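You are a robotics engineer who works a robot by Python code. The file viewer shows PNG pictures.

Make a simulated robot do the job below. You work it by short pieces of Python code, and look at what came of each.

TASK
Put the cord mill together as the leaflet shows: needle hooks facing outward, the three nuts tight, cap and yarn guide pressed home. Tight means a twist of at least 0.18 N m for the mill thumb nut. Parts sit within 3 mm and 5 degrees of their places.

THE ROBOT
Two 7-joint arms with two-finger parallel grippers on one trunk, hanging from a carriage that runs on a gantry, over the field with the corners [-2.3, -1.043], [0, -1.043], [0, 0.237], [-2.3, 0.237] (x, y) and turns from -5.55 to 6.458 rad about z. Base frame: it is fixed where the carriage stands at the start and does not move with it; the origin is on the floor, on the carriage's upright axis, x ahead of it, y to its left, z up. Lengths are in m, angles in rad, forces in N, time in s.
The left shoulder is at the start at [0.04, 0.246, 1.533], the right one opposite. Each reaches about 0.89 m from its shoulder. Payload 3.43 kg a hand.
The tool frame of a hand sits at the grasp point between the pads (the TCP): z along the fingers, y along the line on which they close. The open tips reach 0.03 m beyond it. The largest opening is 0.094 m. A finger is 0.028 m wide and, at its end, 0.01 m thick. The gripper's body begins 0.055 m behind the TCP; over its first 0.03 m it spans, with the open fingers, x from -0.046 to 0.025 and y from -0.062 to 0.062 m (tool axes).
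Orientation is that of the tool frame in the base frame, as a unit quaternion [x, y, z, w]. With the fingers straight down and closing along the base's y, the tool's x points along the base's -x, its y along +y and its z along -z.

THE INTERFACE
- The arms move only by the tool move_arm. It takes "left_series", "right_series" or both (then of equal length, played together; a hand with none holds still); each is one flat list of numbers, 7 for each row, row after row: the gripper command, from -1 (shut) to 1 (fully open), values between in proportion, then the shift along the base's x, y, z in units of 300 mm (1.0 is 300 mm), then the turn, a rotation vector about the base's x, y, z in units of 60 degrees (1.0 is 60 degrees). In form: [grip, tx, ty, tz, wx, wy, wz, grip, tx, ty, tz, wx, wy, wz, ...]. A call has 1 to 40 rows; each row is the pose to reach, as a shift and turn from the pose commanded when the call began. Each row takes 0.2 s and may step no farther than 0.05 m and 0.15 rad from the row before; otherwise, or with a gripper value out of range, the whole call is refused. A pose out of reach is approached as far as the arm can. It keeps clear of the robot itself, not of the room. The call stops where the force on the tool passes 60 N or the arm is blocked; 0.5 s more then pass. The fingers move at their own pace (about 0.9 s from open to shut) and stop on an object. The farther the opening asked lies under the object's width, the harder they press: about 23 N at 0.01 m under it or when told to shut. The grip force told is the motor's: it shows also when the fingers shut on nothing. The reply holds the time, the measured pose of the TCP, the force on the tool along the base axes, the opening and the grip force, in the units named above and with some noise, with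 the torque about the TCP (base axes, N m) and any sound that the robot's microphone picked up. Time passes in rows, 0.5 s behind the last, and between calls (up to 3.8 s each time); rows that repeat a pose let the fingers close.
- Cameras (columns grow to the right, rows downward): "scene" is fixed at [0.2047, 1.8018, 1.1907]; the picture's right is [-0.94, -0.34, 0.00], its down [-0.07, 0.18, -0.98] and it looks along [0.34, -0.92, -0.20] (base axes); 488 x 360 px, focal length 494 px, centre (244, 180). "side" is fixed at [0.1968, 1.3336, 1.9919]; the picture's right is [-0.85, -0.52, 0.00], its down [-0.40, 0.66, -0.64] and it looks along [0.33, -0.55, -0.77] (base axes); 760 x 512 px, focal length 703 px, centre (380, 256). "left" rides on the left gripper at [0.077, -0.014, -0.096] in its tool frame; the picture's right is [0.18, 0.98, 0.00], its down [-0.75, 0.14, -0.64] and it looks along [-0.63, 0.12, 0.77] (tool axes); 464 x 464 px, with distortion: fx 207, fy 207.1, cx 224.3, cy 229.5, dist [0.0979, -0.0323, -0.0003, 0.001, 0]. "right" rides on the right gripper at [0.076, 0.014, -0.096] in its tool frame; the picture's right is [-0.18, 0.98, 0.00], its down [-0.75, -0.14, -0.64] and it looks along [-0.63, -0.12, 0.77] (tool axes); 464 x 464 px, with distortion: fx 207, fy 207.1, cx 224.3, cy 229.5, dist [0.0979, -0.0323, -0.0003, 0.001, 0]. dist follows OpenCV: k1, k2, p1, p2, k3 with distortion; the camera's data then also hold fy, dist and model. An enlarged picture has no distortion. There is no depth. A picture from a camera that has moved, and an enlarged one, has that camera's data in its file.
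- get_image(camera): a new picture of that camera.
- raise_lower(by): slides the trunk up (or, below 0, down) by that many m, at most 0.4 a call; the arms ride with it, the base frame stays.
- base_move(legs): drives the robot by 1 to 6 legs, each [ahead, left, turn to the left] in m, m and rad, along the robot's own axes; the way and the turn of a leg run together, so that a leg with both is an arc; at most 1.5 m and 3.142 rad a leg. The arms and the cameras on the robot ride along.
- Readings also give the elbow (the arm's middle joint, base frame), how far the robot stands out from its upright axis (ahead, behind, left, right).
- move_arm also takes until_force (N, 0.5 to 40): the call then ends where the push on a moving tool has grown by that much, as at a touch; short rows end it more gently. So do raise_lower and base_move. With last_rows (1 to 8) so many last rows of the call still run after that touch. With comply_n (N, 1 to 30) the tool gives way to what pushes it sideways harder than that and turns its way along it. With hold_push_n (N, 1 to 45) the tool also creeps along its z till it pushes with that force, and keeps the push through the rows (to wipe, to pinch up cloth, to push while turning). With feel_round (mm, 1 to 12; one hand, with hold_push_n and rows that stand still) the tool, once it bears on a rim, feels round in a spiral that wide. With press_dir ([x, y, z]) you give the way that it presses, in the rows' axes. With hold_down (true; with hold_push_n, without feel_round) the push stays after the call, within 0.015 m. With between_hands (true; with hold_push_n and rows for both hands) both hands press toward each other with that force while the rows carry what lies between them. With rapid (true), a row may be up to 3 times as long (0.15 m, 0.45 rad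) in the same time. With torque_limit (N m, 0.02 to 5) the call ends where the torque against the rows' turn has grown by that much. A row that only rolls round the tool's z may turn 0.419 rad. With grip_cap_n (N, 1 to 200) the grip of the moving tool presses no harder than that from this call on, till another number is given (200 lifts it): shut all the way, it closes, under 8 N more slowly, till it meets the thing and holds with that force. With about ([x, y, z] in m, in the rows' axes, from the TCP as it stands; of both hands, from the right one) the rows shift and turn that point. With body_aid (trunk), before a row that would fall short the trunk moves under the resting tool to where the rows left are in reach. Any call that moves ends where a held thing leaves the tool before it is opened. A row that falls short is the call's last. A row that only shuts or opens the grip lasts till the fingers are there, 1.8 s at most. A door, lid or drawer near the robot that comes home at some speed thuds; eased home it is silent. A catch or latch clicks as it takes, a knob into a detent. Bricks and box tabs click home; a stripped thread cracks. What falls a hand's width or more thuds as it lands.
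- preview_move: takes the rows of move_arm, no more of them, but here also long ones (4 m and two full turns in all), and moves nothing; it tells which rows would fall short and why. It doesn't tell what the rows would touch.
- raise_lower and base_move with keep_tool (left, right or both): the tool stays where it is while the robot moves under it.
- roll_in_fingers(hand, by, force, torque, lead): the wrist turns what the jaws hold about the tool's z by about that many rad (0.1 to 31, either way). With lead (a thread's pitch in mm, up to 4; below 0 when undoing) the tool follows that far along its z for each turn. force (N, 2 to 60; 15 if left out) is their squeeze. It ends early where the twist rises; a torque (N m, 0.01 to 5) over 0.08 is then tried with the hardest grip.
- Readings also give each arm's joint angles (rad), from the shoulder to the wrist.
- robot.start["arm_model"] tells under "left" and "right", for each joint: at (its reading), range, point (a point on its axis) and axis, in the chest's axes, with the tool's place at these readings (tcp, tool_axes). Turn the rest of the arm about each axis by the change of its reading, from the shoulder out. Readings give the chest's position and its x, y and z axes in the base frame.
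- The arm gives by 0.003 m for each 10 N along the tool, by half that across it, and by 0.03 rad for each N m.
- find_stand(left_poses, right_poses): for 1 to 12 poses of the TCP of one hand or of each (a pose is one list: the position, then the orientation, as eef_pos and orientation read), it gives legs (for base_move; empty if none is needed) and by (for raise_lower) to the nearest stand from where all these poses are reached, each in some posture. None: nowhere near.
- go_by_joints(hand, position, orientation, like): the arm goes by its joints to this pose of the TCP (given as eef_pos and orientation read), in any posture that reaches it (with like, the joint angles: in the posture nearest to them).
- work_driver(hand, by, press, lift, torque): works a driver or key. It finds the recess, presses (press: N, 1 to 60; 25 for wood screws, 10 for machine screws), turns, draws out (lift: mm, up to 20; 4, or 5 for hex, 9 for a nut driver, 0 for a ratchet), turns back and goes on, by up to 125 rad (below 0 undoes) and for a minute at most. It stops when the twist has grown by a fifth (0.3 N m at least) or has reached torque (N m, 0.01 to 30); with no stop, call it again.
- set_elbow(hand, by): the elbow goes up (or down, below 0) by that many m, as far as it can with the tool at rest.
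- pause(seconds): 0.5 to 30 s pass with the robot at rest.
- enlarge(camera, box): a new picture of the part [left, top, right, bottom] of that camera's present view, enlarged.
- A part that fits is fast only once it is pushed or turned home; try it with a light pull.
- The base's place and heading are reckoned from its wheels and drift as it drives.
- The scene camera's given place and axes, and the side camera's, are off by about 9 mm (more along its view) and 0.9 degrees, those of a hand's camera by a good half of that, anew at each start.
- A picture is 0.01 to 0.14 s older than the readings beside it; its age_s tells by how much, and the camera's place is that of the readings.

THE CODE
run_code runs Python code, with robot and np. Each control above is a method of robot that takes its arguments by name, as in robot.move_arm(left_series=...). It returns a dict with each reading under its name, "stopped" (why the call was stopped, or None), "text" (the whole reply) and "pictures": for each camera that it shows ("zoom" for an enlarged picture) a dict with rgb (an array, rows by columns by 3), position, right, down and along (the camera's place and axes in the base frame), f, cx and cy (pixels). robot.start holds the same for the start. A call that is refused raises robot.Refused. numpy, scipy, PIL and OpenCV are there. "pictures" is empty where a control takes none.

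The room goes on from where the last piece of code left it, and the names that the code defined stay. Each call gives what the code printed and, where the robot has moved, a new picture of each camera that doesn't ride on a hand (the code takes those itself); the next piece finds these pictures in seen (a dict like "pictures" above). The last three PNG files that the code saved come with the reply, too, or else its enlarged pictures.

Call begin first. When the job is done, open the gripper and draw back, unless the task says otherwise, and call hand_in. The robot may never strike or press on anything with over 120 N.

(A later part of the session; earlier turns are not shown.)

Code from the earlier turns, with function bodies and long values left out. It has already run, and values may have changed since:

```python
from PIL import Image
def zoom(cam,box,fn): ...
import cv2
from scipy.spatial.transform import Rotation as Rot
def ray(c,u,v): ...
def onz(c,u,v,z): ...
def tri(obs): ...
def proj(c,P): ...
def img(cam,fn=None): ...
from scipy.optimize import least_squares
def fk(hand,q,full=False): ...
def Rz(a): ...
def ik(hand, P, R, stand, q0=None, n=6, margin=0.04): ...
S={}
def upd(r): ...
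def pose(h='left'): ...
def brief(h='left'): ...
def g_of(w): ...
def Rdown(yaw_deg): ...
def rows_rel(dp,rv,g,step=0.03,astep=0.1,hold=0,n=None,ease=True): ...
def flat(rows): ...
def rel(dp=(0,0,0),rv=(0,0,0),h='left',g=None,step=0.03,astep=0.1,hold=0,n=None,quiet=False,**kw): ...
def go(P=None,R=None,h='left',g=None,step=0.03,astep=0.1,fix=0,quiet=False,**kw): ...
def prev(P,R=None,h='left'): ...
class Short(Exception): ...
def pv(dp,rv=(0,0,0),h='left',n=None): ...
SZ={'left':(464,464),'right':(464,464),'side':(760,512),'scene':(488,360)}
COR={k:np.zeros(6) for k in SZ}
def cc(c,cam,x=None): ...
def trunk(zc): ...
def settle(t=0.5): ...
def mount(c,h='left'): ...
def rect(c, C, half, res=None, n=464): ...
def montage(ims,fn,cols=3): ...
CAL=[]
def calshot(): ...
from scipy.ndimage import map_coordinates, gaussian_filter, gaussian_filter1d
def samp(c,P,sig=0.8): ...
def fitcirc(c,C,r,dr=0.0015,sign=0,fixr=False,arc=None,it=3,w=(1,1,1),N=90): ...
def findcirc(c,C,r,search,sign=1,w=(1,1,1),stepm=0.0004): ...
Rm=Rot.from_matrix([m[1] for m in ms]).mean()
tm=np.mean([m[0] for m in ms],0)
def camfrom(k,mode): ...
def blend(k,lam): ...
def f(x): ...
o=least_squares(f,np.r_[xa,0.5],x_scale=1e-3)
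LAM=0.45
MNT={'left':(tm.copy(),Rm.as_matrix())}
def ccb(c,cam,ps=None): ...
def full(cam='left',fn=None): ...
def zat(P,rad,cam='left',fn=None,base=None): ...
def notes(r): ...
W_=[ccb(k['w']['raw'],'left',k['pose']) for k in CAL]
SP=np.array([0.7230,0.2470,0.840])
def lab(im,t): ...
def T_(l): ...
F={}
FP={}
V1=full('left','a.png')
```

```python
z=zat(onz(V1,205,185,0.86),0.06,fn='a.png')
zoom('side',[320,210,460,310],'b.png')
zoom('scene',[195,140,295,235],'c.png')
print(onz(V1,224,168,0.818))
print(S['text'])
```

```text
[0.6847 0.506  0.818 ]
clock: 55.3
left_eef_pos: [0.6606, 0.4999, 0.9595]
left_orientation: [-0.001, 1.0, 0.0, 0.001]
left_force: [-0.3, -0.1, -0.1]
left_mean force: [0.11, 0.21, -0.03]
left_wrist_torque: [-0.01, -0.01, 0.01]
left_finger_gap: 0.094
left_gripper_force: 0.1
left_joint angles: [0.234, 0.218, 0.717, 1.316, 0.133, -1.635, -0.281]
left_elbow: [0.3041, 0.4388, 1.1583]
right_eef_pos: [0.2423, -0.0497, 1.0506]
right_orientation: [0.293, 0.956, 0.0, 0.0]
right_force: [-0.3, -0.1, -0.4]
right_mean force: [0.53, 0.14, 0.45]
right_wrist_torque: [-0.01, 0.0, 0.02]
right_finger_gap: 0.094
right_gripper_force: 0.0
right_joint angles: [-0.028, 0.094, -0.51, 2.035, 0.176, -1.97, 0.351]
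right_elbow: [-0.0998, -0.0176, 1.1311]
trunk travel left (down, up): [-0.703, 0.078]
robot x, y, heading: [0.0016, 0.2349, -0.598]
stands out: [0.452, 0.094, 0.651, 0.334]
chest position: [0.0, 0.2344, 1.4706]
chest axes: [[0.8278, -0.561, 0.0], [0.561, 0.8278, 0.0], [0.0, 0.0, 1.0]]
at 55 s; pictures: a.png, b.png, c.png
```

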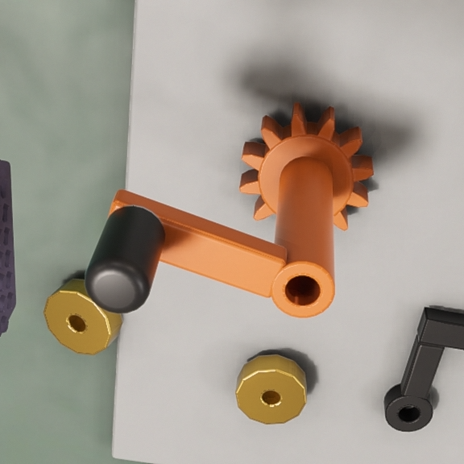

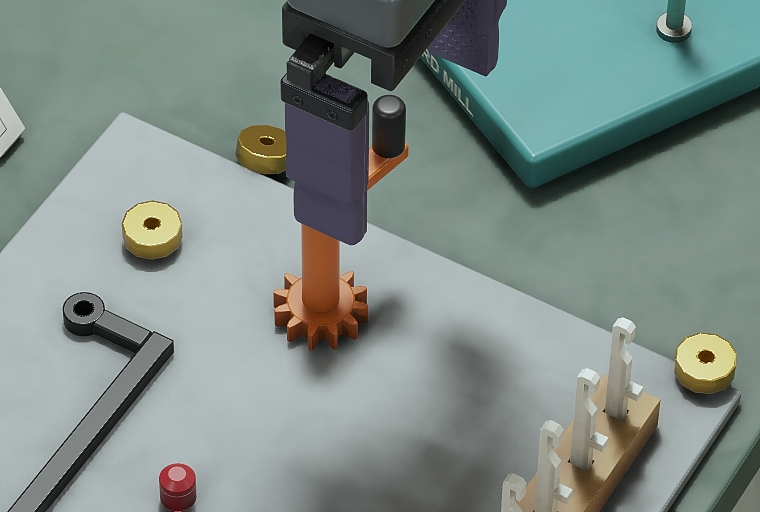

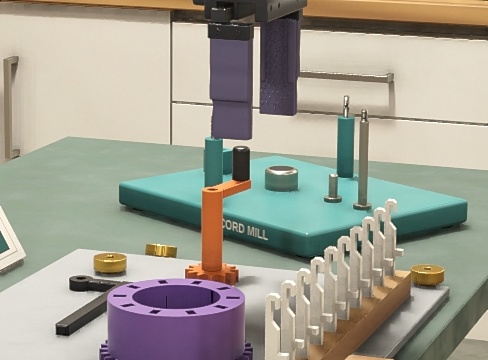

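```python
VS={}
def survey(tag,items):
    settle();b=full();VS[tag]={'full':b}
    for k,(P,r) in items.items(): VS[tag][k]=zat(P,r,base=b)
    return VS[tag]
CYL=onz(V1,420,172,0.85);print(CYL)
v=survey('a',dict(crank=([0.685,0.49,0.86],0.06),guide=(onz(V1,275,215,0.812),0.06),cap=(onz(V1,310,187,0.815),0.015),nutB=(onz(V1,216,225,0.815),0.02),nutC=(onz(V1,168,206,0.815),0.02)))
go([0.64,0.67,0.96],Rdown(0))
v=survey('b',dict(cyl=(CYL,0.06),rack=([0.55,0.66,0.85],0.05),cap=(onz(V1,310,187,0.815),0.015),guide=(onz(V1,275,215,0.812),0.06),crank=([0.685,0.49,0.86],0.06)))
Image.fromarray(v['full']['rgb']).save('a.png');montage([v[k]['rgb'] for k in ('cyl','rack','cap','guide','crank')]+[VS['a']['cap']['rgb']],'b.png')
```

```text
[0.6419 0.6978 0.85  ]
L t=57.4 p [0.6358 0.671  0.9574] z [ 0.002 -0.004 -1.   ] yaw -0.0 F [-0.5, 0.3, 0.7]  T [0.03, -0.01, -0.01] gap 0.094 gf 0.0 stop: None
at 58 s; pictures: scene, side, a.png, b.png
```

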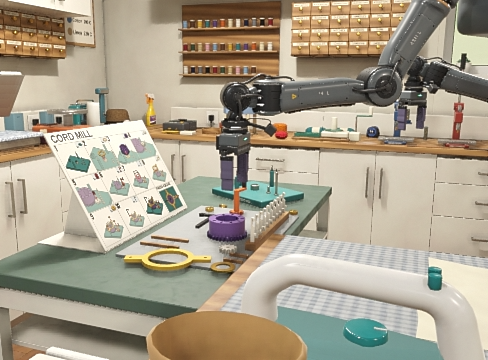

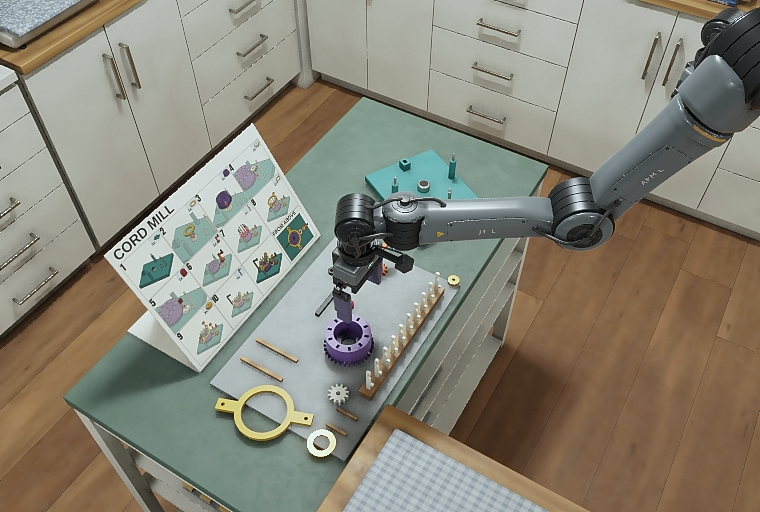

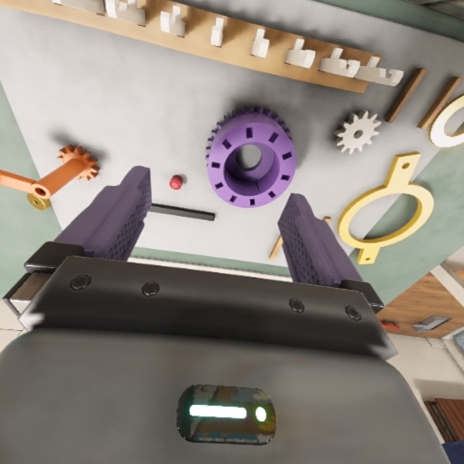

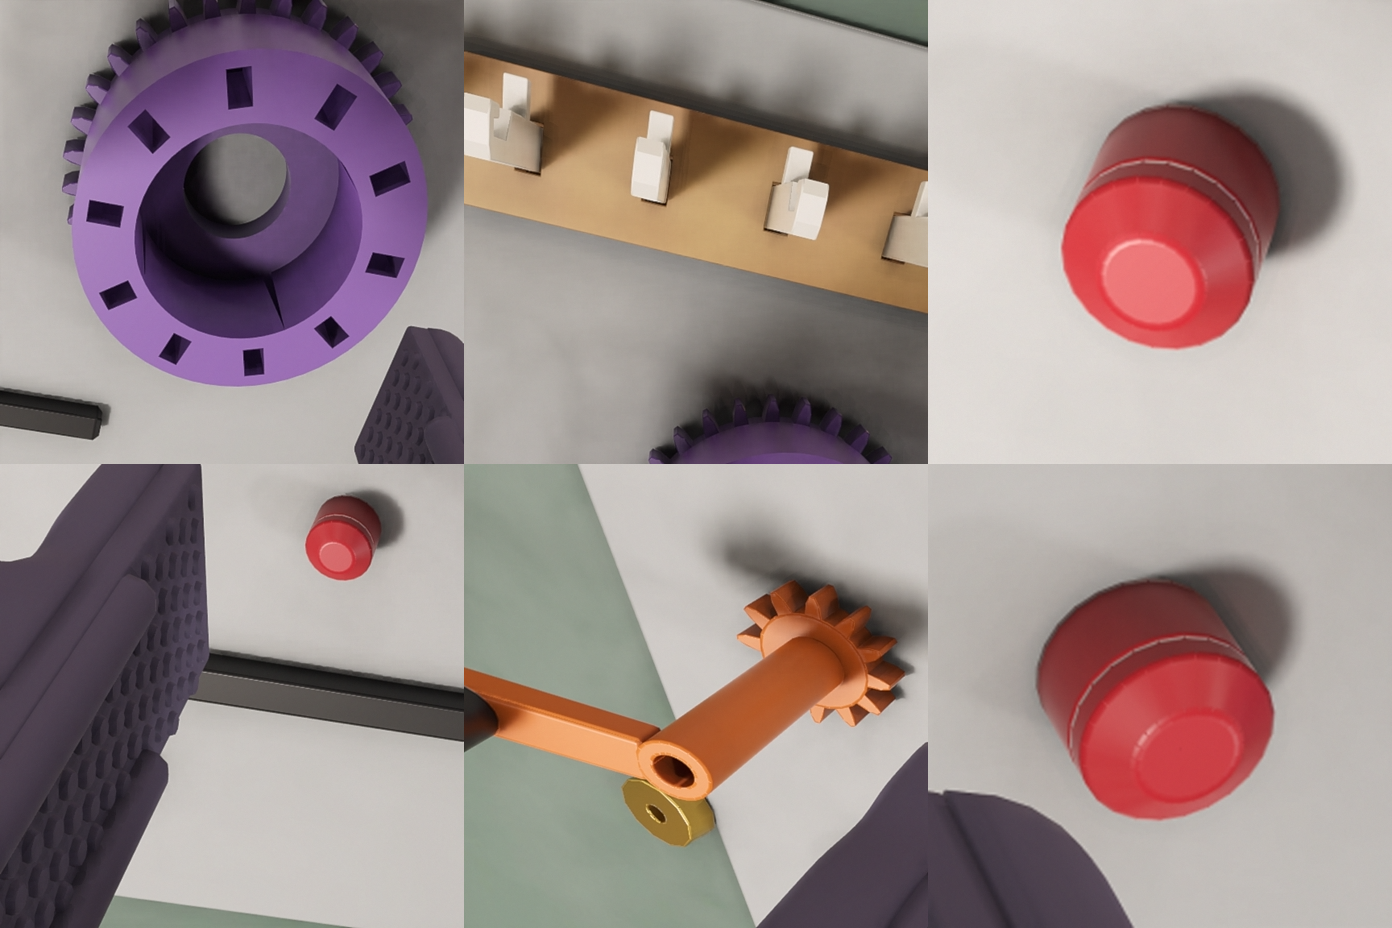

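```python
Vb=VS['b']['full']
IDL=onz(Vb,358,132,0.816);RING=onz(Vb,388,215,0.818);WASH=onz(Vb,462,115,0.813);print(IDL,RING,WASH)
go([0.60,0.78,0.94],Rdown(20))
v=survey('c',dict(cyl=(CYL,0.06),idl=(IDL,0.03),wash=(WASH,0.04),ring=(RING,0.11),rack=([0.55,0.76,0.85],0.05)))
Image.fromarray(v['full']['rgb']).save('a.png');montage([v[k]['rgb'] for k in ('cyl','idl','wash','ring','rack')],'b.png');print(S['left_joint angles'])
```

```text
[0.5982 0.8068 0.816 ] [0.6867 0.9052 0.818 ] [0.5683 0.8978 0.813 ]
L t=59.1 p [0.6041 0.7794 0.9418] z [-0.008  0.001 -1.   ] yaw 19.8 F [-0.1, 0.0, 0.2]  T [0.0, 0.0, -0.01] gap 0.094 gf 0.1 stop: None
[0.185, 0.553, 1.234, 0.876, 0.087, -1.463, -0.433]
at 60 s; pictures: scene, side, a.png, b.png
```

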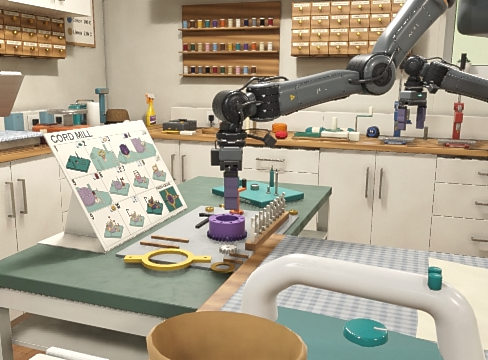

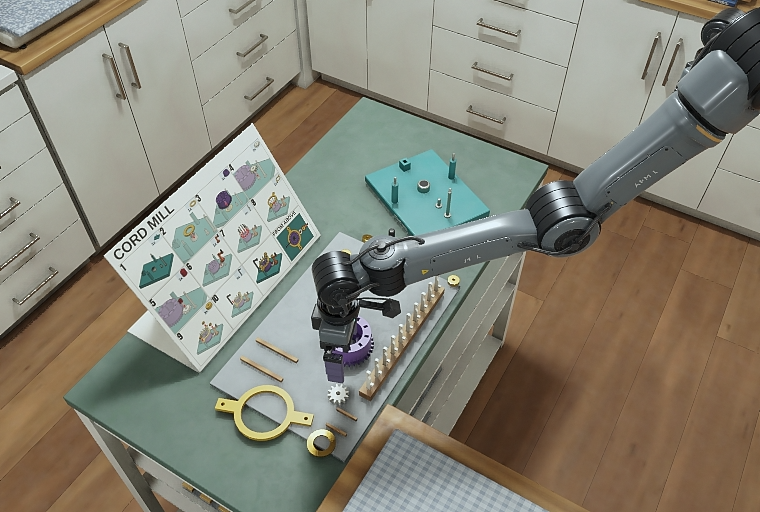

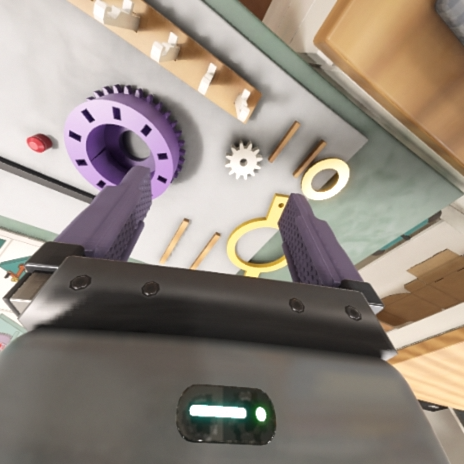

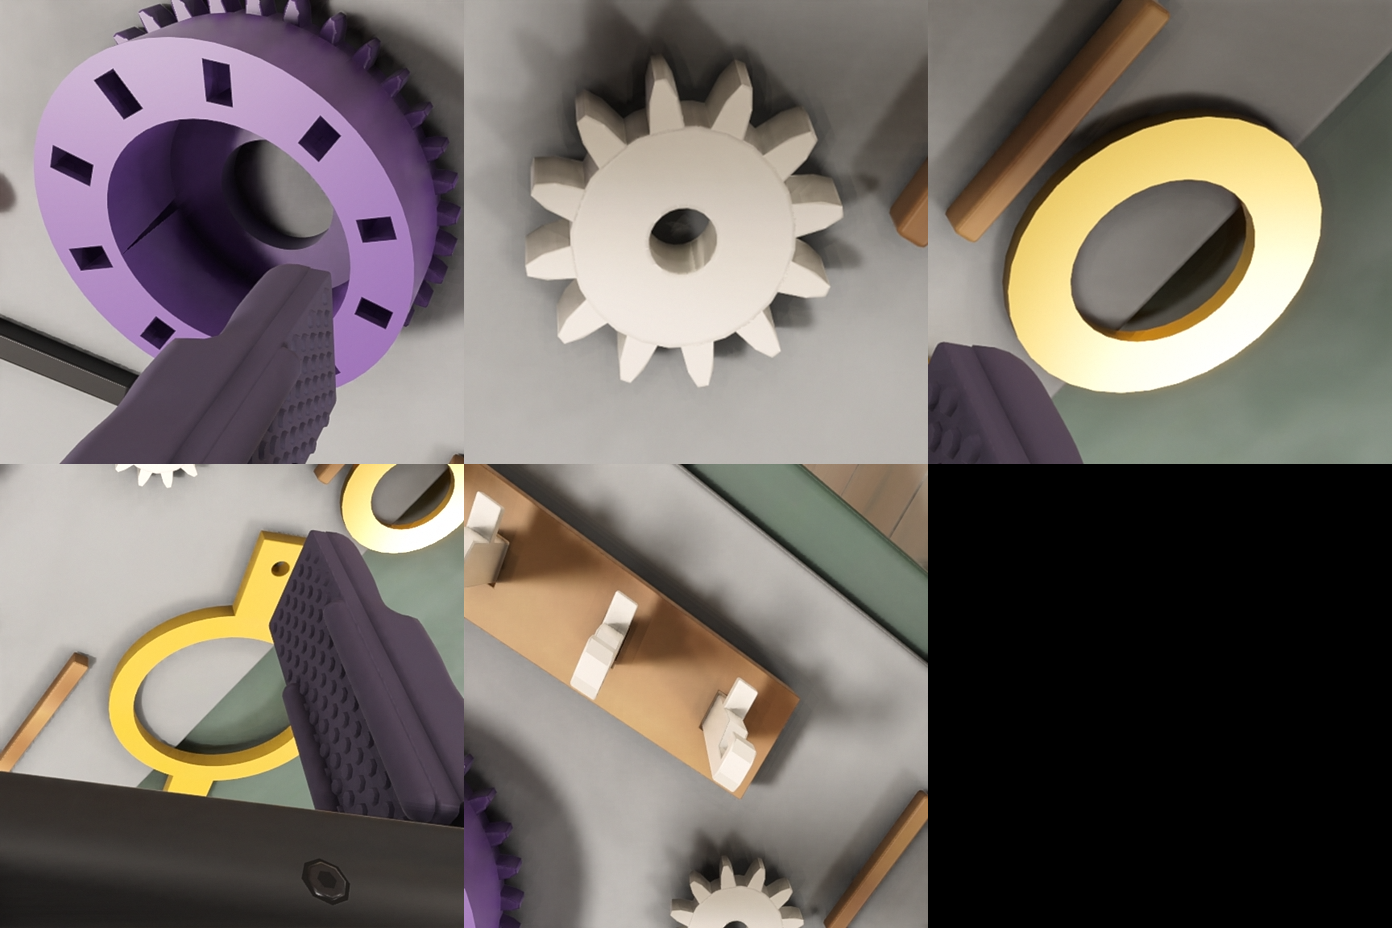

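```python
def trunk(zc,keep='left'):
    d=zc-S['chest position'][2]
    if abs(d)>0.004:
        r=upd(robot.raise_lower(by=float(d),keep_tool=keep) if keep else robot.raise_lower(by=float(d)));notes(r)
go([0.58,0.85,0.92],Rdown(45))
trunk(1.38);brief();print(S['left_joint angles'],S['chest position'])
v=survey('d',dict(idl=(IDL,0.03),wash=(WASH,0.04),ring=(RING,0.11)))
go([0.62,0.87,0.91],Rdown(-10))
v2=survey('e',dict(idl=(IDL,0.03),wash=(WASH,0.04),ring=(RING,0.11)))
montage([v[k]['rgb'] for k in ('full','wash','ring')]+[v2[k]['rgb'] for k in ('full','wash','ring')],'b.png');print(S['left_joint angles'])
```

```text
L t=61.0 p [0.5774 0.8511 0.9215] z [ 0.01  -0.002 -1.   ] yaw 44.8 F [-0.3, 0.2, -0.2]  T [-0.01, 0.0, -0.01] gap 0.094 gf 0.0 stop: None
L t=63.0 p [0.578  0.8519 0.9204] z [ 0.009 -0.001 -1.   ] yaw 44.6 F [-1.0, -0.2, 0.6]  T [0.0, 0.01, -0.01] gap 0.094 gf 0.1 stop: None
[0.154, 0.665, 1.33, 0.902, 0.295, -1.58, -0.3] [0.0004, 0.2353, 1.3819]
L t=65.9 p [0.6191 0.8698 0.9103] z [-0.002  0.004 -1.   ] yaw -9.8 F [0.0, -0.3, 0.5]  T [-0.05, -0.03, -0.01] gap 0.094 gf 0.1 stop: None
[0.208, 0.925, 1.271, 0.419, -0.155, -1.356, -0.813]
at 66 s; pictures: scene, side, b.png
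```

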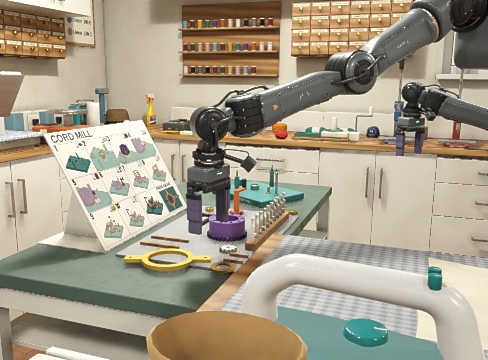

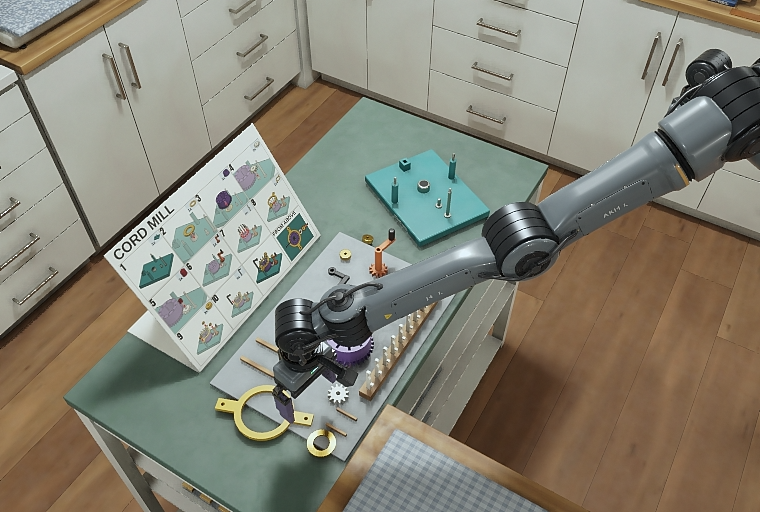

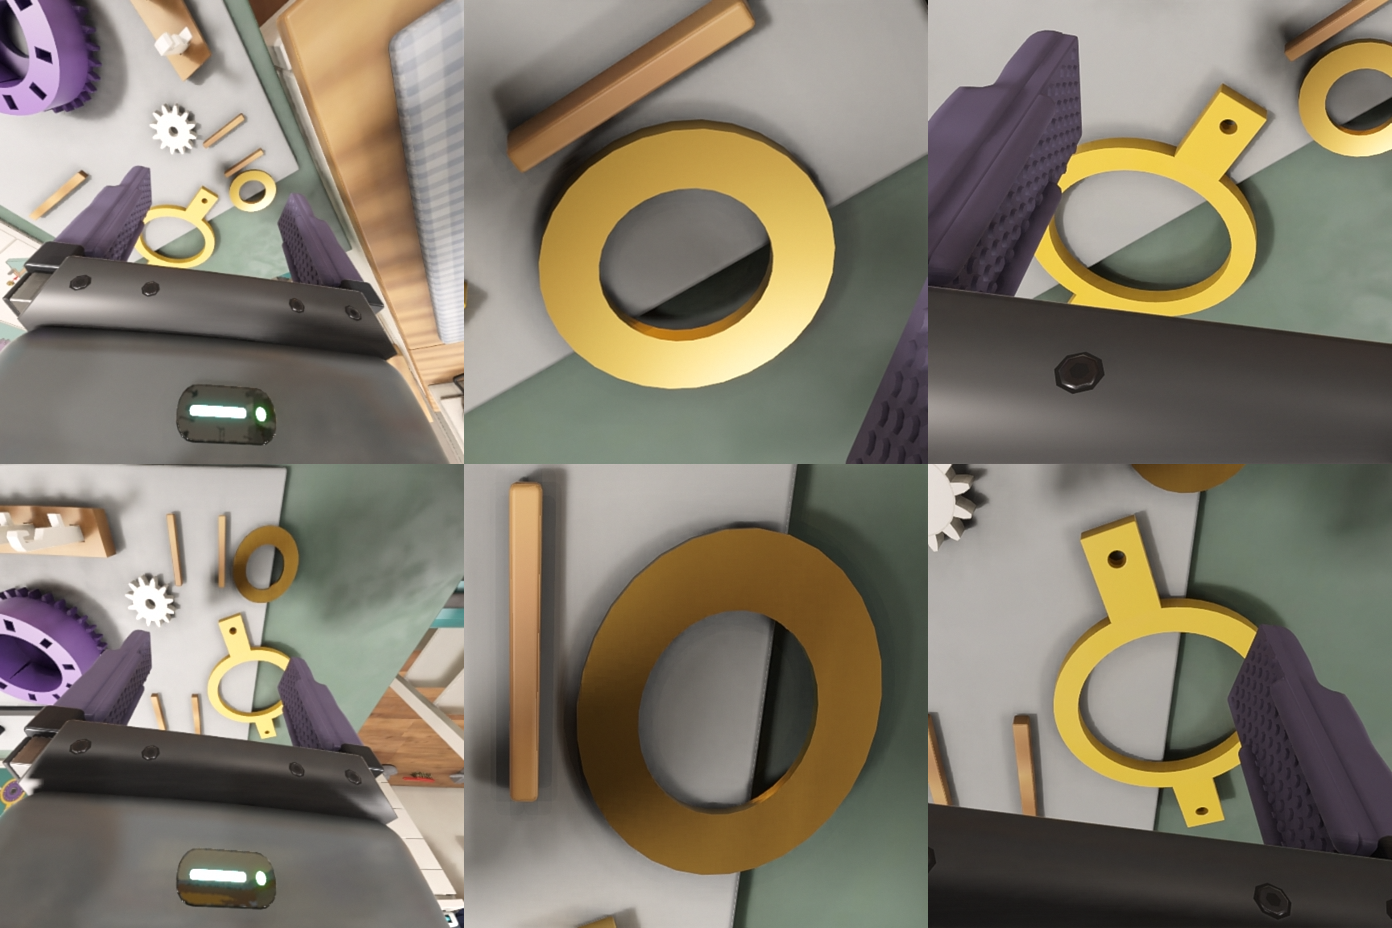

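```python
def circ3(x,r,th):
    R=Rot.from_rotvec([x[3],x[4],0]).as_matrix()
    return x[:3]+np.outer(r*np.cos(th),R[:,0])+np.outer(r*np.sin(th),R[:,1])
def fit3(views,C,radii,kinds,dr=0.003,tilt=True,it=4,fixz=False,fixr=False,t0=(0,0),span=85,fs=0.1):
    # kinds: 'o' outer edge (far arc), 'i' hole edge (near arc), 'a' all round
    x=np.r_[C,t0,radii].astype(float)
    for k in range(it):
        obs=[]
        for c in views:
            a0=np.arctan2(*(x[:2]-c['position'][:2])[::-1])
            for j,kd in enumerate(kinds):
                th={'o':a0+np.radians(np.linspace(-span,span,50)),'i':a0+np.pi+np.radians(np.linspace(-span,span,50)),'a':np.linspace(0,2*np.pi,80,endpoint=False)}[kd]
                rr=x[5+j]+np.linspace(-dr,dr,61)
                P=np.stack([circ3(x,r,th) for r in rr],1)
                I=samp(c,P.reshape(-1,3)).reshape(len(th),61,3)
                g=np.nan_to_num(np.linalg.norm(np.gradient(I,axis=1),axis=2));g=gaussian_filter1d(g,1.0,axis=1)
                jj=g.argmax(1);ok=(jj>0)&(jj<60)&(g.max(1)>0.2*np.median(g.max(1)))&(g.max(1)>0)
                E=P[np.arange(len(th)),jj][ok];D=E-c['position'];obs.append((c['position'],D,j))
        x0=x.copy();free=np.array([1,1,not fixz,tilt,tilt]+[not fixr]*len(radii),bool)
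        def f(y):
            x=x0.copy();x[free]=y
            n=Rot.from_rotvec([x[3],x[4],0]).as_matrix()[:,2];out=[]
            for o,D,j in obs:
                t=((x[:3]-o)@n)/(D@n);E=o+D*t[:,None];out.append((np.linalg.norm(E-x[:3],axis=1)-x[5+j])*1e3)
            return np.concatenate(out)
        o=least_squares(f,x0[free],loss='cauchy',f_scale=fs*(3 if k<it-2 else 1.5),x_scale=np.array([1e-3]*3+[3e-2]*2+[1e-3]*len(radii))[free]);x[free]=o.x;dr=max(dr*0.6,0.0007)
    return x,round(float(np.median(abs(o.fun))),3),round(float((abs(o.fun)<0.3).mean()),2)
def draw(c,curves,col=(255,0,0),im=None):
    im=c['rgb'].copy() if im is None else im
    for P in curves:
        uv=np.atleast_2d(proj(c,P))-0.5
        if len(uv)==1: cv2.drawMarker(im,tuple(int(round(t)) for t in uv[0]),col,0,8,1)
        else: cv2.polylines(im,[(uv*16).round().astype(np.int32)],False,col,1,cv2.LINE_AA,4)
    return im
TH=np.linspace(0,2*np.pi,73)
def ring_(C,r): return circ3(np.r_[C[:3],C[3:5] if len(C)>4 else (0,0)],r,TH)
p,e=tri([(VS['c']['wash'],1163-928,258),(VS['d']['wash'],686-464,264),(VS['e']['wash'],728-464,711-464)]);print(p,e)
print(np.linalg.norm(onz(VS['d']['wash'],599-464,268,p[2])-p),np.linalg.norm(onz(VS['d']['wash'],539-464,268,p[2])-p))
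xw=fit3([VS[k]['wash'] for k in 'cde'],p,[0.0155,0.026],'io');print(xw)
h1=tri([(VS['c']['ring'],280,569-464),(VS['d']['ring'],1228-928,127),(VS['e']['ring'],1117-928,559-464)]);print(h1)
h2=onz(VS['e']['ring'],1202-928,811-464,h1[0][2]);print(h2,np.linalg.norm(h2-h1[0]))
rc=(h2+h1[0])/2;print(np.linalg.norm(onz(VS['e']['ring'],1080-928,700-464,rc[2])-rc),np.linalg.norm(onz(VS['e']['ring'],1054-928,700-464,rc[2])-rc))
```

```text
[0.5729 0.9047 0.808 ] [0.0005395410749927586, 0.0013052745589322643, 0.0008884840840066059]
0.016371892343308155 0.02706089322907084
(array([ 0.5733,  0.9049,  0.8084, -0.0044, -0.0005,  0.0157,  0.0261]), 0.086, 0.85)
(array([0.6239, 0.8809, 0.8129]), [0.00047229195040103734, 0.0009809117923477296, 0.0006212513996359586])
[0.7745 0.9366 0.8129] 0.16052236679444423
0.04299031983040962 0.055382646157408615
at 66 s; pictures: none, as the robot has not moved
```

```python
def zraw(cam,box): return robot.enlarge(camera=cam,box=box)['pictures']['zoom']
za=zraw('side',[355,140,495,250]);zb=zraw('side',[205,330,375,470]);zc=zraw('scene',[195,155,315,255]);zd=zraw('scene',[110,205,260,290])
WASH=xw[0][:3]
OBS={'side':[(za,SP,375,203),(za,FP['postB_tip'],241,175),(za,FP['postA_tip'],513,65),(za,FP['idler_tip'],447,275),(za,FP['crank_tip'],497,228),(za,FP['socket'],287,100),(za,FP['postB_sh'],241,204),(za,FP['idler_collar'],444,304),(za,FP['crank_collar'],484,349),(zb,WASH,495,413),(zb,h1[0],437,323),(zb,h2,134,270)],
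'scene':[(zc,FP['postB_tip'],179,57),(zc,FP['postA_tip'],305,38),(zc,FP['crank_tip'],322,50),(zc,FP['idler_tip'],292,111),(zc,SP,245,108),(zd,WASH,367,241),(zd,h1[0],311,212),(zd,h2,66,211)]}
def calfix(cam):
    def f(x):
        out=[]
        for c,P,u,v in OBS[cam]:
            k=cc(c,cam,x);out+=list((proj(k,P)-[u,v])/k['f']*np.linalg.norm(P-k['position'])*1e3)
        return np.r_[out,x[:3]*1e3*0.02,x[3:]*1e3*0.01]
    o=least_squares(f,np.zeros(6),x_scale=1e-3);COR[cam]=o.x;print(cam,o.x*1e3);print(o.fun[:-6].reshape(-1,2).T.round(2))
calfix('side');calfix('scene')
p,R=pose()
z1=zat(p,0.075,'scene');z2=zat(p,0.075,'side')
def toolbox(c,ps=None):
    p,R=pose() if ps is None else ps;w=S['left_finger_gap']/2
    cs=[]
    for s in(1,-1):
        cs.append(p+np.array([[-.014,s*w,0],[-.014,s*w,.03],[.014,s*w,.03],[.014,s*w,0],[.014,s*w,.03],[.014,s*(w+.01),.03],[-.014,s*(w+.01),.03],[-.014,s*w,.03]])@R.T)
    return cs+[p]
Image.fromarray(draw(z1,toolbox(z1))).save('a.png');Image.fromarray(draw(z2,toolbox(z2))).save('b.png')
z3=zat(p+[0,0,-0.01],0.075,'left');Image.fromarray(draw(z3,toolbox(z3,z3['tool']))).save('c.png')
```

```text
side [ 0.4131  0.9128 -4.6684  6.6652  5.3589  3.4632]
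[[-0.06 -0.49  0.74 -0.06  0.35 -0.39 -0.67  0.16  0.36  0.06  0.43 -0.43]
 [-0.8   0.63 -1.07 -0.14  0.63 -0.03  1.22 -0.64  0.89 -0.08 -0.31 -0.26]]
scene [-3.4722  5.5806  1.8583 -1.4765  8.7034 -2.5007]
[[-0.4   0.22  0.4   0.89 -1.01  0.43 -0.59  0.06]
 [ 0.9  -0.92  0.94  1.14 -1.69 -0.39 -0.32  0.33]]
at 66 s; pictures: a.png, b.png, c.png
```

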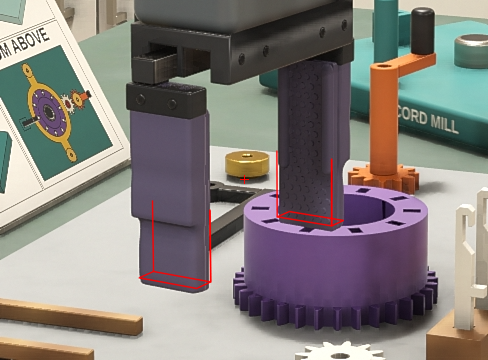

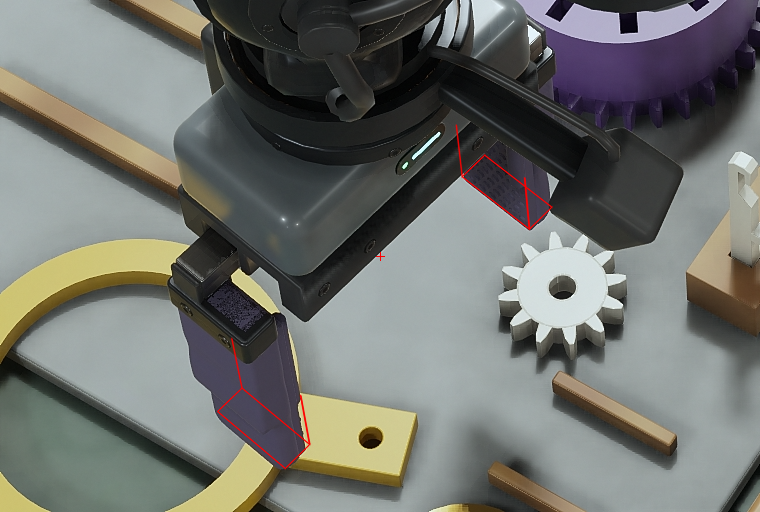

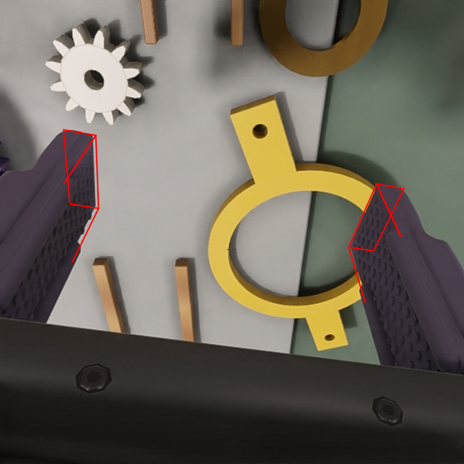

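```python
trunk(1.33)
Rw=Rdown(-70)
prev([WASH[0],WASH[1],0.88],Rw)
go([WASH[0],WASH[1],0.88],Rw,g=g_of(0.064))
print(S['left_joint angles'])
def tp():
    c=full();return c['tool']
for i in range(3):
    settle();print('settle',pose()[0],tp()[0])
for d in [(0.0005,0,0)]*3+[(-0.0005,0,0)]*3+[(0,0.0005,0)]*3+[(0,-0.0005,0)]*3:
    rel(d,quiet=True,hold=1);print(d,pose()[0],tp()[0],pose()[1][:,2])
```

```text
every row is in reach
L t=70.6 p [0.5743 0.9053 0.8798] z [ 0.  0. -1.] yaw -70.2 F [0.6, 0.9, -1.6]  T [-0.02, 0.01, 0.01] gap 0.0641 gf 0.0 stop: None
[-0.017, 0.984, 1.436, 0.412, -0.62, -1.351, -1.517]
settle [0.5741 0.9055 0.8797] [0.5737 0.9053 0.8795]
settle [0.5741 0.9055 0.8797] [0.5737 0.9053 0.8794]
settle [0.5741 0.9055 0.8797] [0.5737 0.9053 0.8795]
(0.0005, 0, 0) [0.5742 0.9055 0.8797] [0.5738 0.9053 0.8795] [-0.0005  0.0028 -1.    ]
(0.0005, 0, 0) [0.5744 0.9061 0.8802] [0.5739 0.9059 0.8804] [-0.0005  0.0028 -1.    ]
(0.0005, 0, 0) [0.5747 0.9057 0.8821] [0.5751 0.906  0.881 ] [-0.0005  0.0028 -1.    ]
(-0.0005, 0, 0) [0.5747 0.9056 0.8822] [0.5751 0.9059 0.8811] [-0.0005  0.0028 -1.    ]
(-0.0005, 0, 0) [0.5736 0.9061 0.8796] [0.5732 0.9064 0.8801] [-0.0016  0.0011 -1.    ]
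(-0.0005, 0, 0) [0.5736 0.9061 0.8797] [0.5732 0.9065 0.8802] [-0.0005  0.0028 -1.    ]
(0, 0.0005, 0) [0.5736 0.9061 0.8797] [0.5732 0.9065 0.8802] [-0.0005  0.0028 -1.    ]
(0, 0.0005, 0) [0.5735 0.9066 0.8797] [0.5731 0.9069 0.8802] [-0.0016  0.0011 -1.    ]
(0, 0.0005, 0) [0.5749 0.9066 0.8802] [0.5746 0.9069 0.8795] [-0.0005  0.0028 -1.    ]
(0, -0.0005, 0) [0.575  0.9067 0.8804] [0.5746 0.907  0.8797] [-0.0005  0.0028 -1.    ]
(0, -0.0005, 0) [0.5744 0.9061 0.8801] [0.5736 0.9054 0.8797] [-0.0016  0.0011 -1.    ]
(0, -0.0005, 0) [0.5745 0.9064 0.8803] [0.5737 0.9057 0.8798] [-0.0005  0.0028 -1.    ]
at 79 s; pictures: scene, side
```

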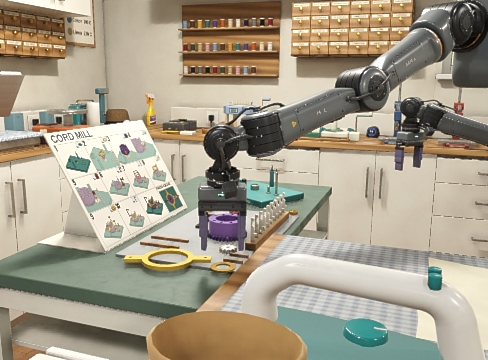

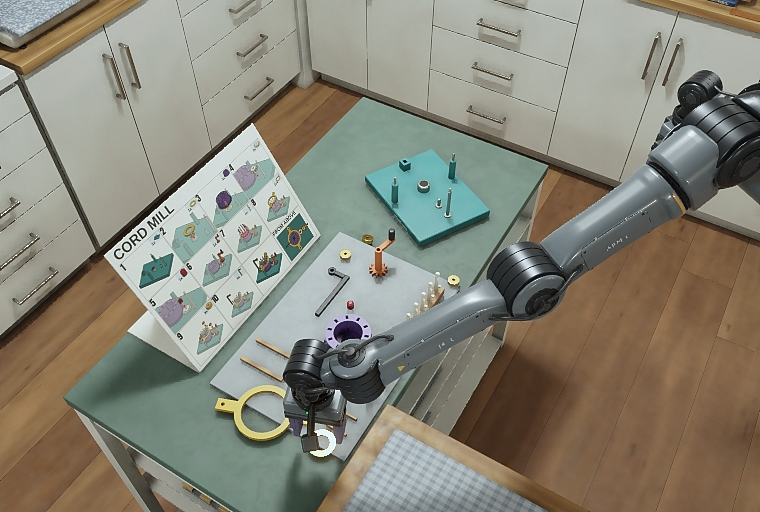

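```python
def cam_l(raw,ps,lam):
    global LAM
    old=LAM;LAM=lam;o=ccb(raw,'left',ps);LAM=old;return o
rng=np.random.default_rng(1);TR=[]
for d in [(0.001,0,0),(0,0,0.001),(0,0,0.001),(-0.001,0,0),(-0.001,0,0),(0,0,-0.001),(0,0,-0.001),(0,0.001,0),(0,0.001,0),(0,-0.001,0),(0,-0.001,0),(0.001,0,0)]:
    rel(d,quiet=True,hold=2);z=zat(WASH,0.032);ps=pose()
    C=fit3([z],WASH,[0.0157,0.0261],'io',tilt=False,fixz=True,dr=0.002)[0];uv=proj(z,C[:3])
    row=[]
    for lam in (0,1):
        c=cam_l(z['raw'],ps,lam);row+=list((onz(c,*uv,WASH[2])[:2]-WASH[:2])*1e3)
    TR.append(row);print(d,ps[0],np.round(row,2),np.round(C[5:]*1e3,2))
print(np.std(TR,0))
Image.fromarray(draw(z,[ring_(C[:3],C[5]),ring_(C[:3],C[6])])).save('a.png')
```

```text
(0.001, 0, 0) [0.5756 0.9053 0.8785] [-0.35 -0.69  0.41 -0.28] [15.51 26.28]
(0, 0, 0.001) [0.5742 0.9047 0.881 ] [-0.97 -0.41 -0.03 -0.78] [15.49 26.26]
(0, 0, 0.001) [0.5744 0.9047 0.8823] [-1.42 -0.56 -0.39 -0.9 ] [15.5  26.25]
(-0.001, 0, 0) [0.5737 0.9059 0.8812] [ 0.1   0.34 -0.29  0.99] [15.43 26.15]
(-0.001, 0, 0) [0.5724 0.9048 0.8825] [-0.46 -0.64 -0.02 -1.22] [15.55 26.34]
(0, 0, -0.001) [0.5733 0.9054 0.8811] [ 0.6  -0.8   0.71 -0.74] [15.5  26.28]
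(0, 0, -0.001) [0.5729 0.905  0.88  ] [-0.94 -1.1  -0.   -1.12] [15.51 26.3 ]
(0, 0.001, 0) [0.5729 0.905  0.8801] [-1.04 -1.17 -0.06 -1.1 ] [15.51 26.27]
(0, 0.001, 0) [0.5733 0.9068 0.879 ] [-0.29 -1.38  0.86 -1.39] [15.53 26.32]
(0, -0.001, 0) [0.5732 0.9068 0.879 ] [-0.28 -1.29  0.95 -1.2 ] [15.52 26.32]
(0, -0.001, 0) [0.5724 0.9059 0.8802] [ 0.86 -0.79 -0.18 -1.21] [15.54 26.35]
(0.001, 0, 0) [0.5735 0.9063 0.8804] [ 0.5  -0.65 -0.13 -0.28] [15.53 26.33]
[0.6856 0.4424 0.4393 0.6326]
at 87 s; pictures: scene, side, a.png
```

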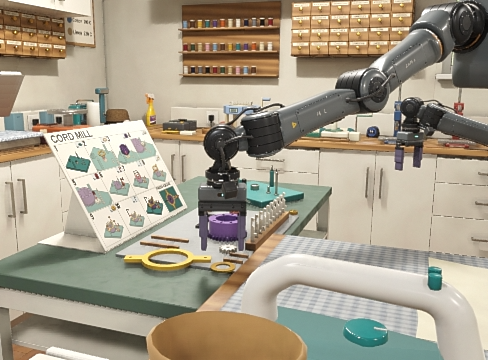

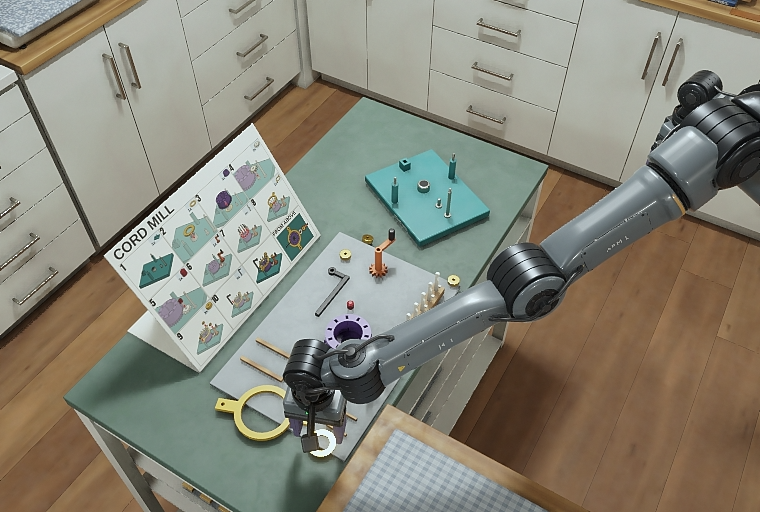

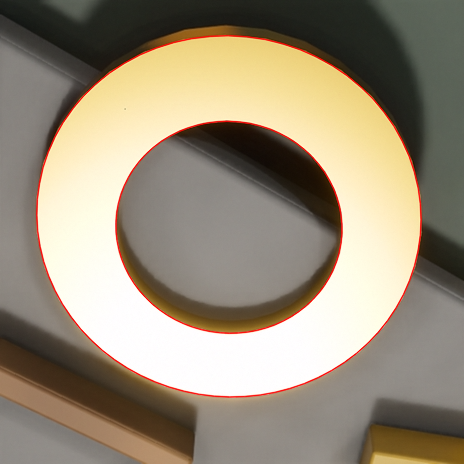

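```python
def same(z,ref):
    c=dict(z)
    for n in('position','right','down','along'): c[n]=ref[n]
    return c
ref=zat(WASH,0.034);C0=fit3([ref],WASH,[0.0157,0.0261],'io',tilt=False,fixz=True,dr=0.002)[0];cum=np.zeros(3)
for d in [(0.0003,0,0)]*4+[(-0.0003,0,0)]*4+[(0,0.0003,0)]*4+[(0,-0.0003,0)]*4+[(0,0,0.005),(0,0,-0.005)]:
    rel(d,quiet=True,hold=1);cum+=d;z=same(zat(WASH,0.034),ref)
    C=fit3([z],C0[:3]-cum,C0[5:],'io',tilt=False,fixz=True,dr=0.0015)[0]
    print((cum*1e3).round(1),'seen',((C0[:2]-C[:2])*1e3).round(2),((C[5:]-C0[5:])*1e3).round(3),S['left_joint angles'])
```

```text
[0.3 0.  0. ] seen [-0.06 -0.06] [0.02  0.002] [-0.016, 0.981, 1.442, 0.421, -0.613, -1.358, -1.522]
[0.6 0.  0. ] seen [-0.1  -0.07] [0.015 0.019] [-0.016, 0.981, 1.442, 0.421, -0.613, -1.358, -1.522]
[0.9 0.  0. ] seen [0.71 0.3 ] [0.029 0.039] [-0.012, 0.986, 1.436, 0.41, -0.604, -1.353, -1.531]
[1.2 0.  0. ] seen [1.29 0.23] [-0.017 -0.062] [-0.01, 0.991, 1.435, 0.405, -0.6, -1.353, -1.532]
[0.9 0.  0. ] seen [ 1.71 -0.91] [-0.081 -0.162] [-0.012, 0.981, 1.44, 0.422, -0.616, -1.36, -1.518]
[0.6 0.  0. ] seen [ 1.16 -1.07] [-0.058 -0.101] [-0.014, 0.981, 1.44, 0.422, -0.614, -1.36, -1.518]
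[0.3 0.  0. ] seen [ 0.86 -0.51] [-0.042 -0.097] [-0.014, 0.984, 1.44, 0.415, -0.609, -1.356, -1.525]
[0. 0. 0.] seen [ 0.87 -0.05] [-0.073 -0.123] [-0.014, 0.984, 1.44, 0.415, -0.611, -1.356, -1.525]
[0.  0.3 0. ] seen [0.5  0.29] [0.018 0.01 ] [-0.014, 0.986, 1.438, 0.41, -0.606, -1.353, -1.529]
[0.  0.6 0. ] seen [0.68 0.35] [0.017 0.027] [-0.014, 0.986, 1.438, 0.41, -0.606, -1.353, -1.529]
[0.  0.9 0. ] seen [0.64 0.38] [0.034 0.031] [-0.014, 0.986, 1.438, 0.41, -0.606, -1.353, -1.529]
[0.  1.2 0. ] seen [0.53 0.61] [-0.021 -0.043] [-0.014, 0.99, 1.44, 0.408, -0.606, -1.353, -1.531]
[0.  0.9 0. ] seen [0.47 0.92] [-0.074 -0.098] [-0.014, 0.99, 1.44, 0.408, -0.606, -1.353, -1.531]
[0.  0.6 0. ] seen [ 0.76 -0.06] [-0.058 -0.113] [-0.014, 0.986, 1.44, 0.415, -0.611, -1.356, -1.524]
[0.  0.3 0. ] seen [ 0.8  -0.06] [-0.053 -0.115] [-0.014, 0.984, 1.44, 0.414, -0.611, -1.356, -1.525]
[0. 0. 0.] seen [ 0.8  -0.06] [-0.057 -0.109] [-0.014, 0.986, 1.44, 0.414, -0.611, -1.356, -1.525]
[0. 0. 5.] seen [1.17 0.53] [0.013 0.013] [-0.017, 0.981, 1.45, 0.435, -0.632, -1.372, -1.508]
[0. 0. 0.] seen [ 0.04 -0.74] [-0.118 -0.219] [-0.017, 0.981, 1.445, 0.424, -0.621, -1.361, -1.515]
at 96 s; pictures: scene, side, 327_zoom.png, 330_zoom.png, 333_zoom.png
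```

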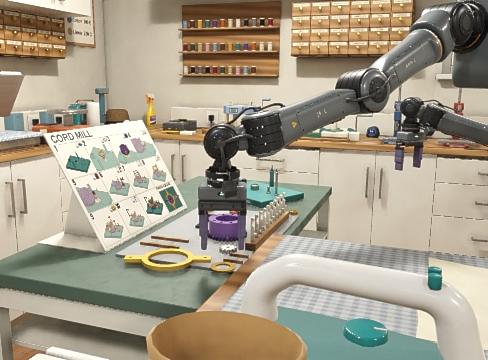

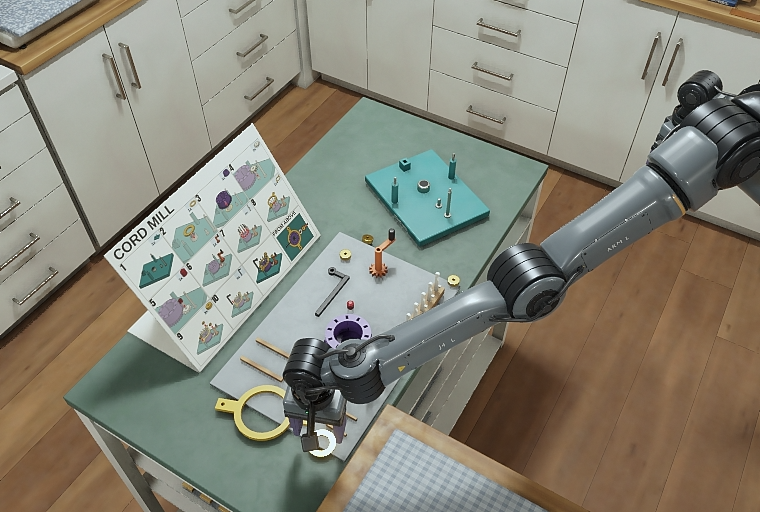

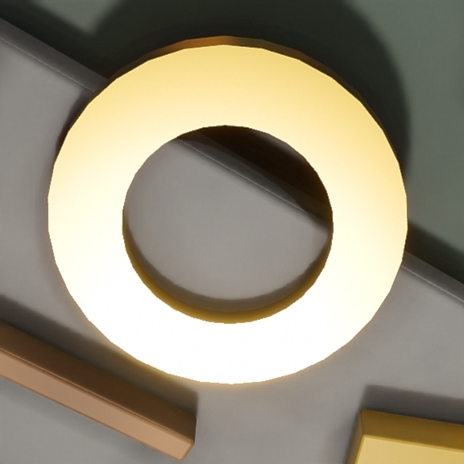

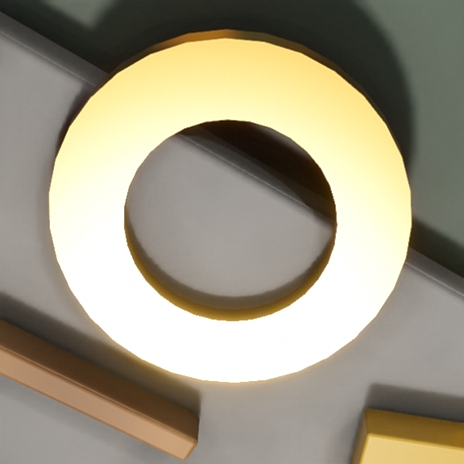

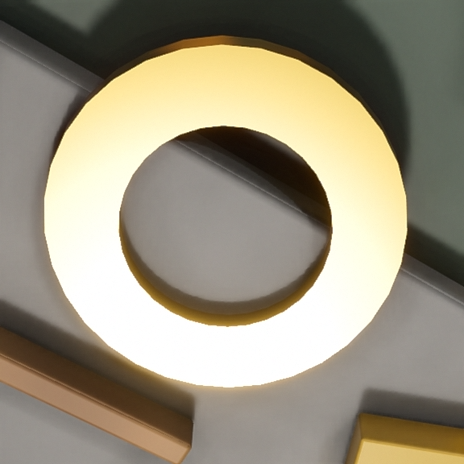

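```python
trunk(1.27)
go([WASH[0],WASH[1],0.846],Rw,fix=2,step=0.015)
z=zat(WASH,0.05);C=fit3([z],WASH,[0.0157,0.0261],'io',tilt=False,fixz=True,dr=0.002);print(C,z['tool'][0])
Image.fromarray(draw(z,toolbox(z,z['tool'])+[ring_(C[0][:3],0.0261)])).save('a.png')
zat(WASH+[0,0,0.01],0.05,'scene','b.png');print(S['left_joint angles'])
```

```text
L t=100.2 p [0.5705 0.904  0.846 ] z [-0.003  0.007 -1.   ] yaw -69.5 F [-0.2, -0.3, 0.4]  T [0.0, -0.03, -0.01] gap 0.0641 gf 0.0 stop: None
(array([0.5727, 0.9039, 0.8084, 0.    , 0.    , 0.0156, 0.0265]), 0.025, 1.0) [0.5709 0.9045 0.8458]
[-0.024, 0.946, 1.501, 0.545, -0.721, -1.457, -1.431]
at 100 s; pictures: scene, side, a.png, b.png
```

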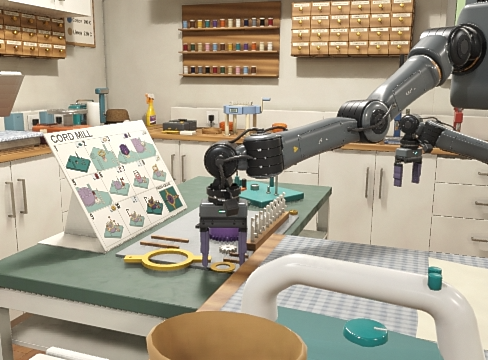

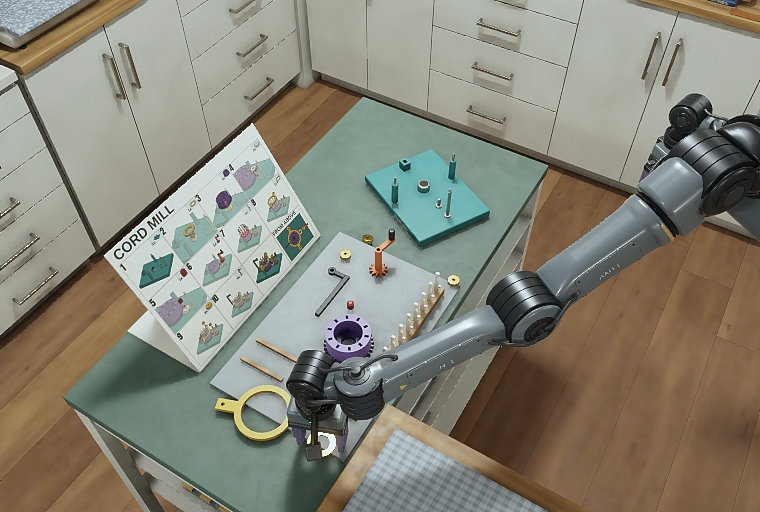

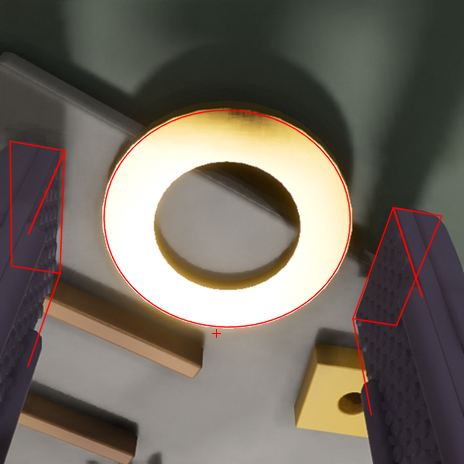

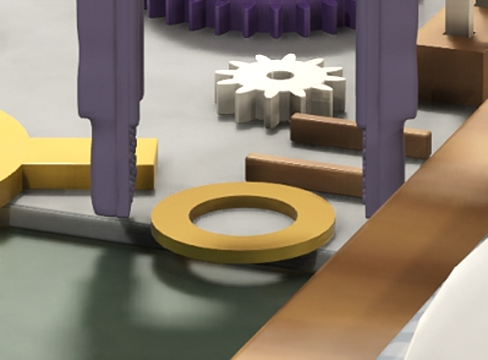

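```python
rel([0.0018,-0.0005,0],quiet=True)
r=rel([0,0,-0.015],step=0.001,until_force=3)
z=zat(WASH,0.05);print(z['tool'][0])
zat(WASH+[0,0,0.01],0.05,'scene','b.png')
Image.fromarray(draw(z,toolbox(z,z['tool']))).save('a.png')
```

```text
>> stopped in row 10 (left hand): the force on the tool changed by as much as was asked; the commanded pose now lies on the row's line, as far along as the tool got
L t=103.2 p [0.5747 0.9041 0.8369] z [-0.003  0.007 -1.   ] yaw -69.5 F [0.4, 0.9, 0.1]  T [-0.02, 0.0, 0.03] gap 0.064 gf 0.0 stop: stopped in row 10 (left hand): the force on the tool changed by as much as was asked; the commanded pose now lies on the row's line, as far along as the tool got
[0.5743 0.9031 0.8374]
at 103 s; pictures: scene, side, b.png, a.png
```

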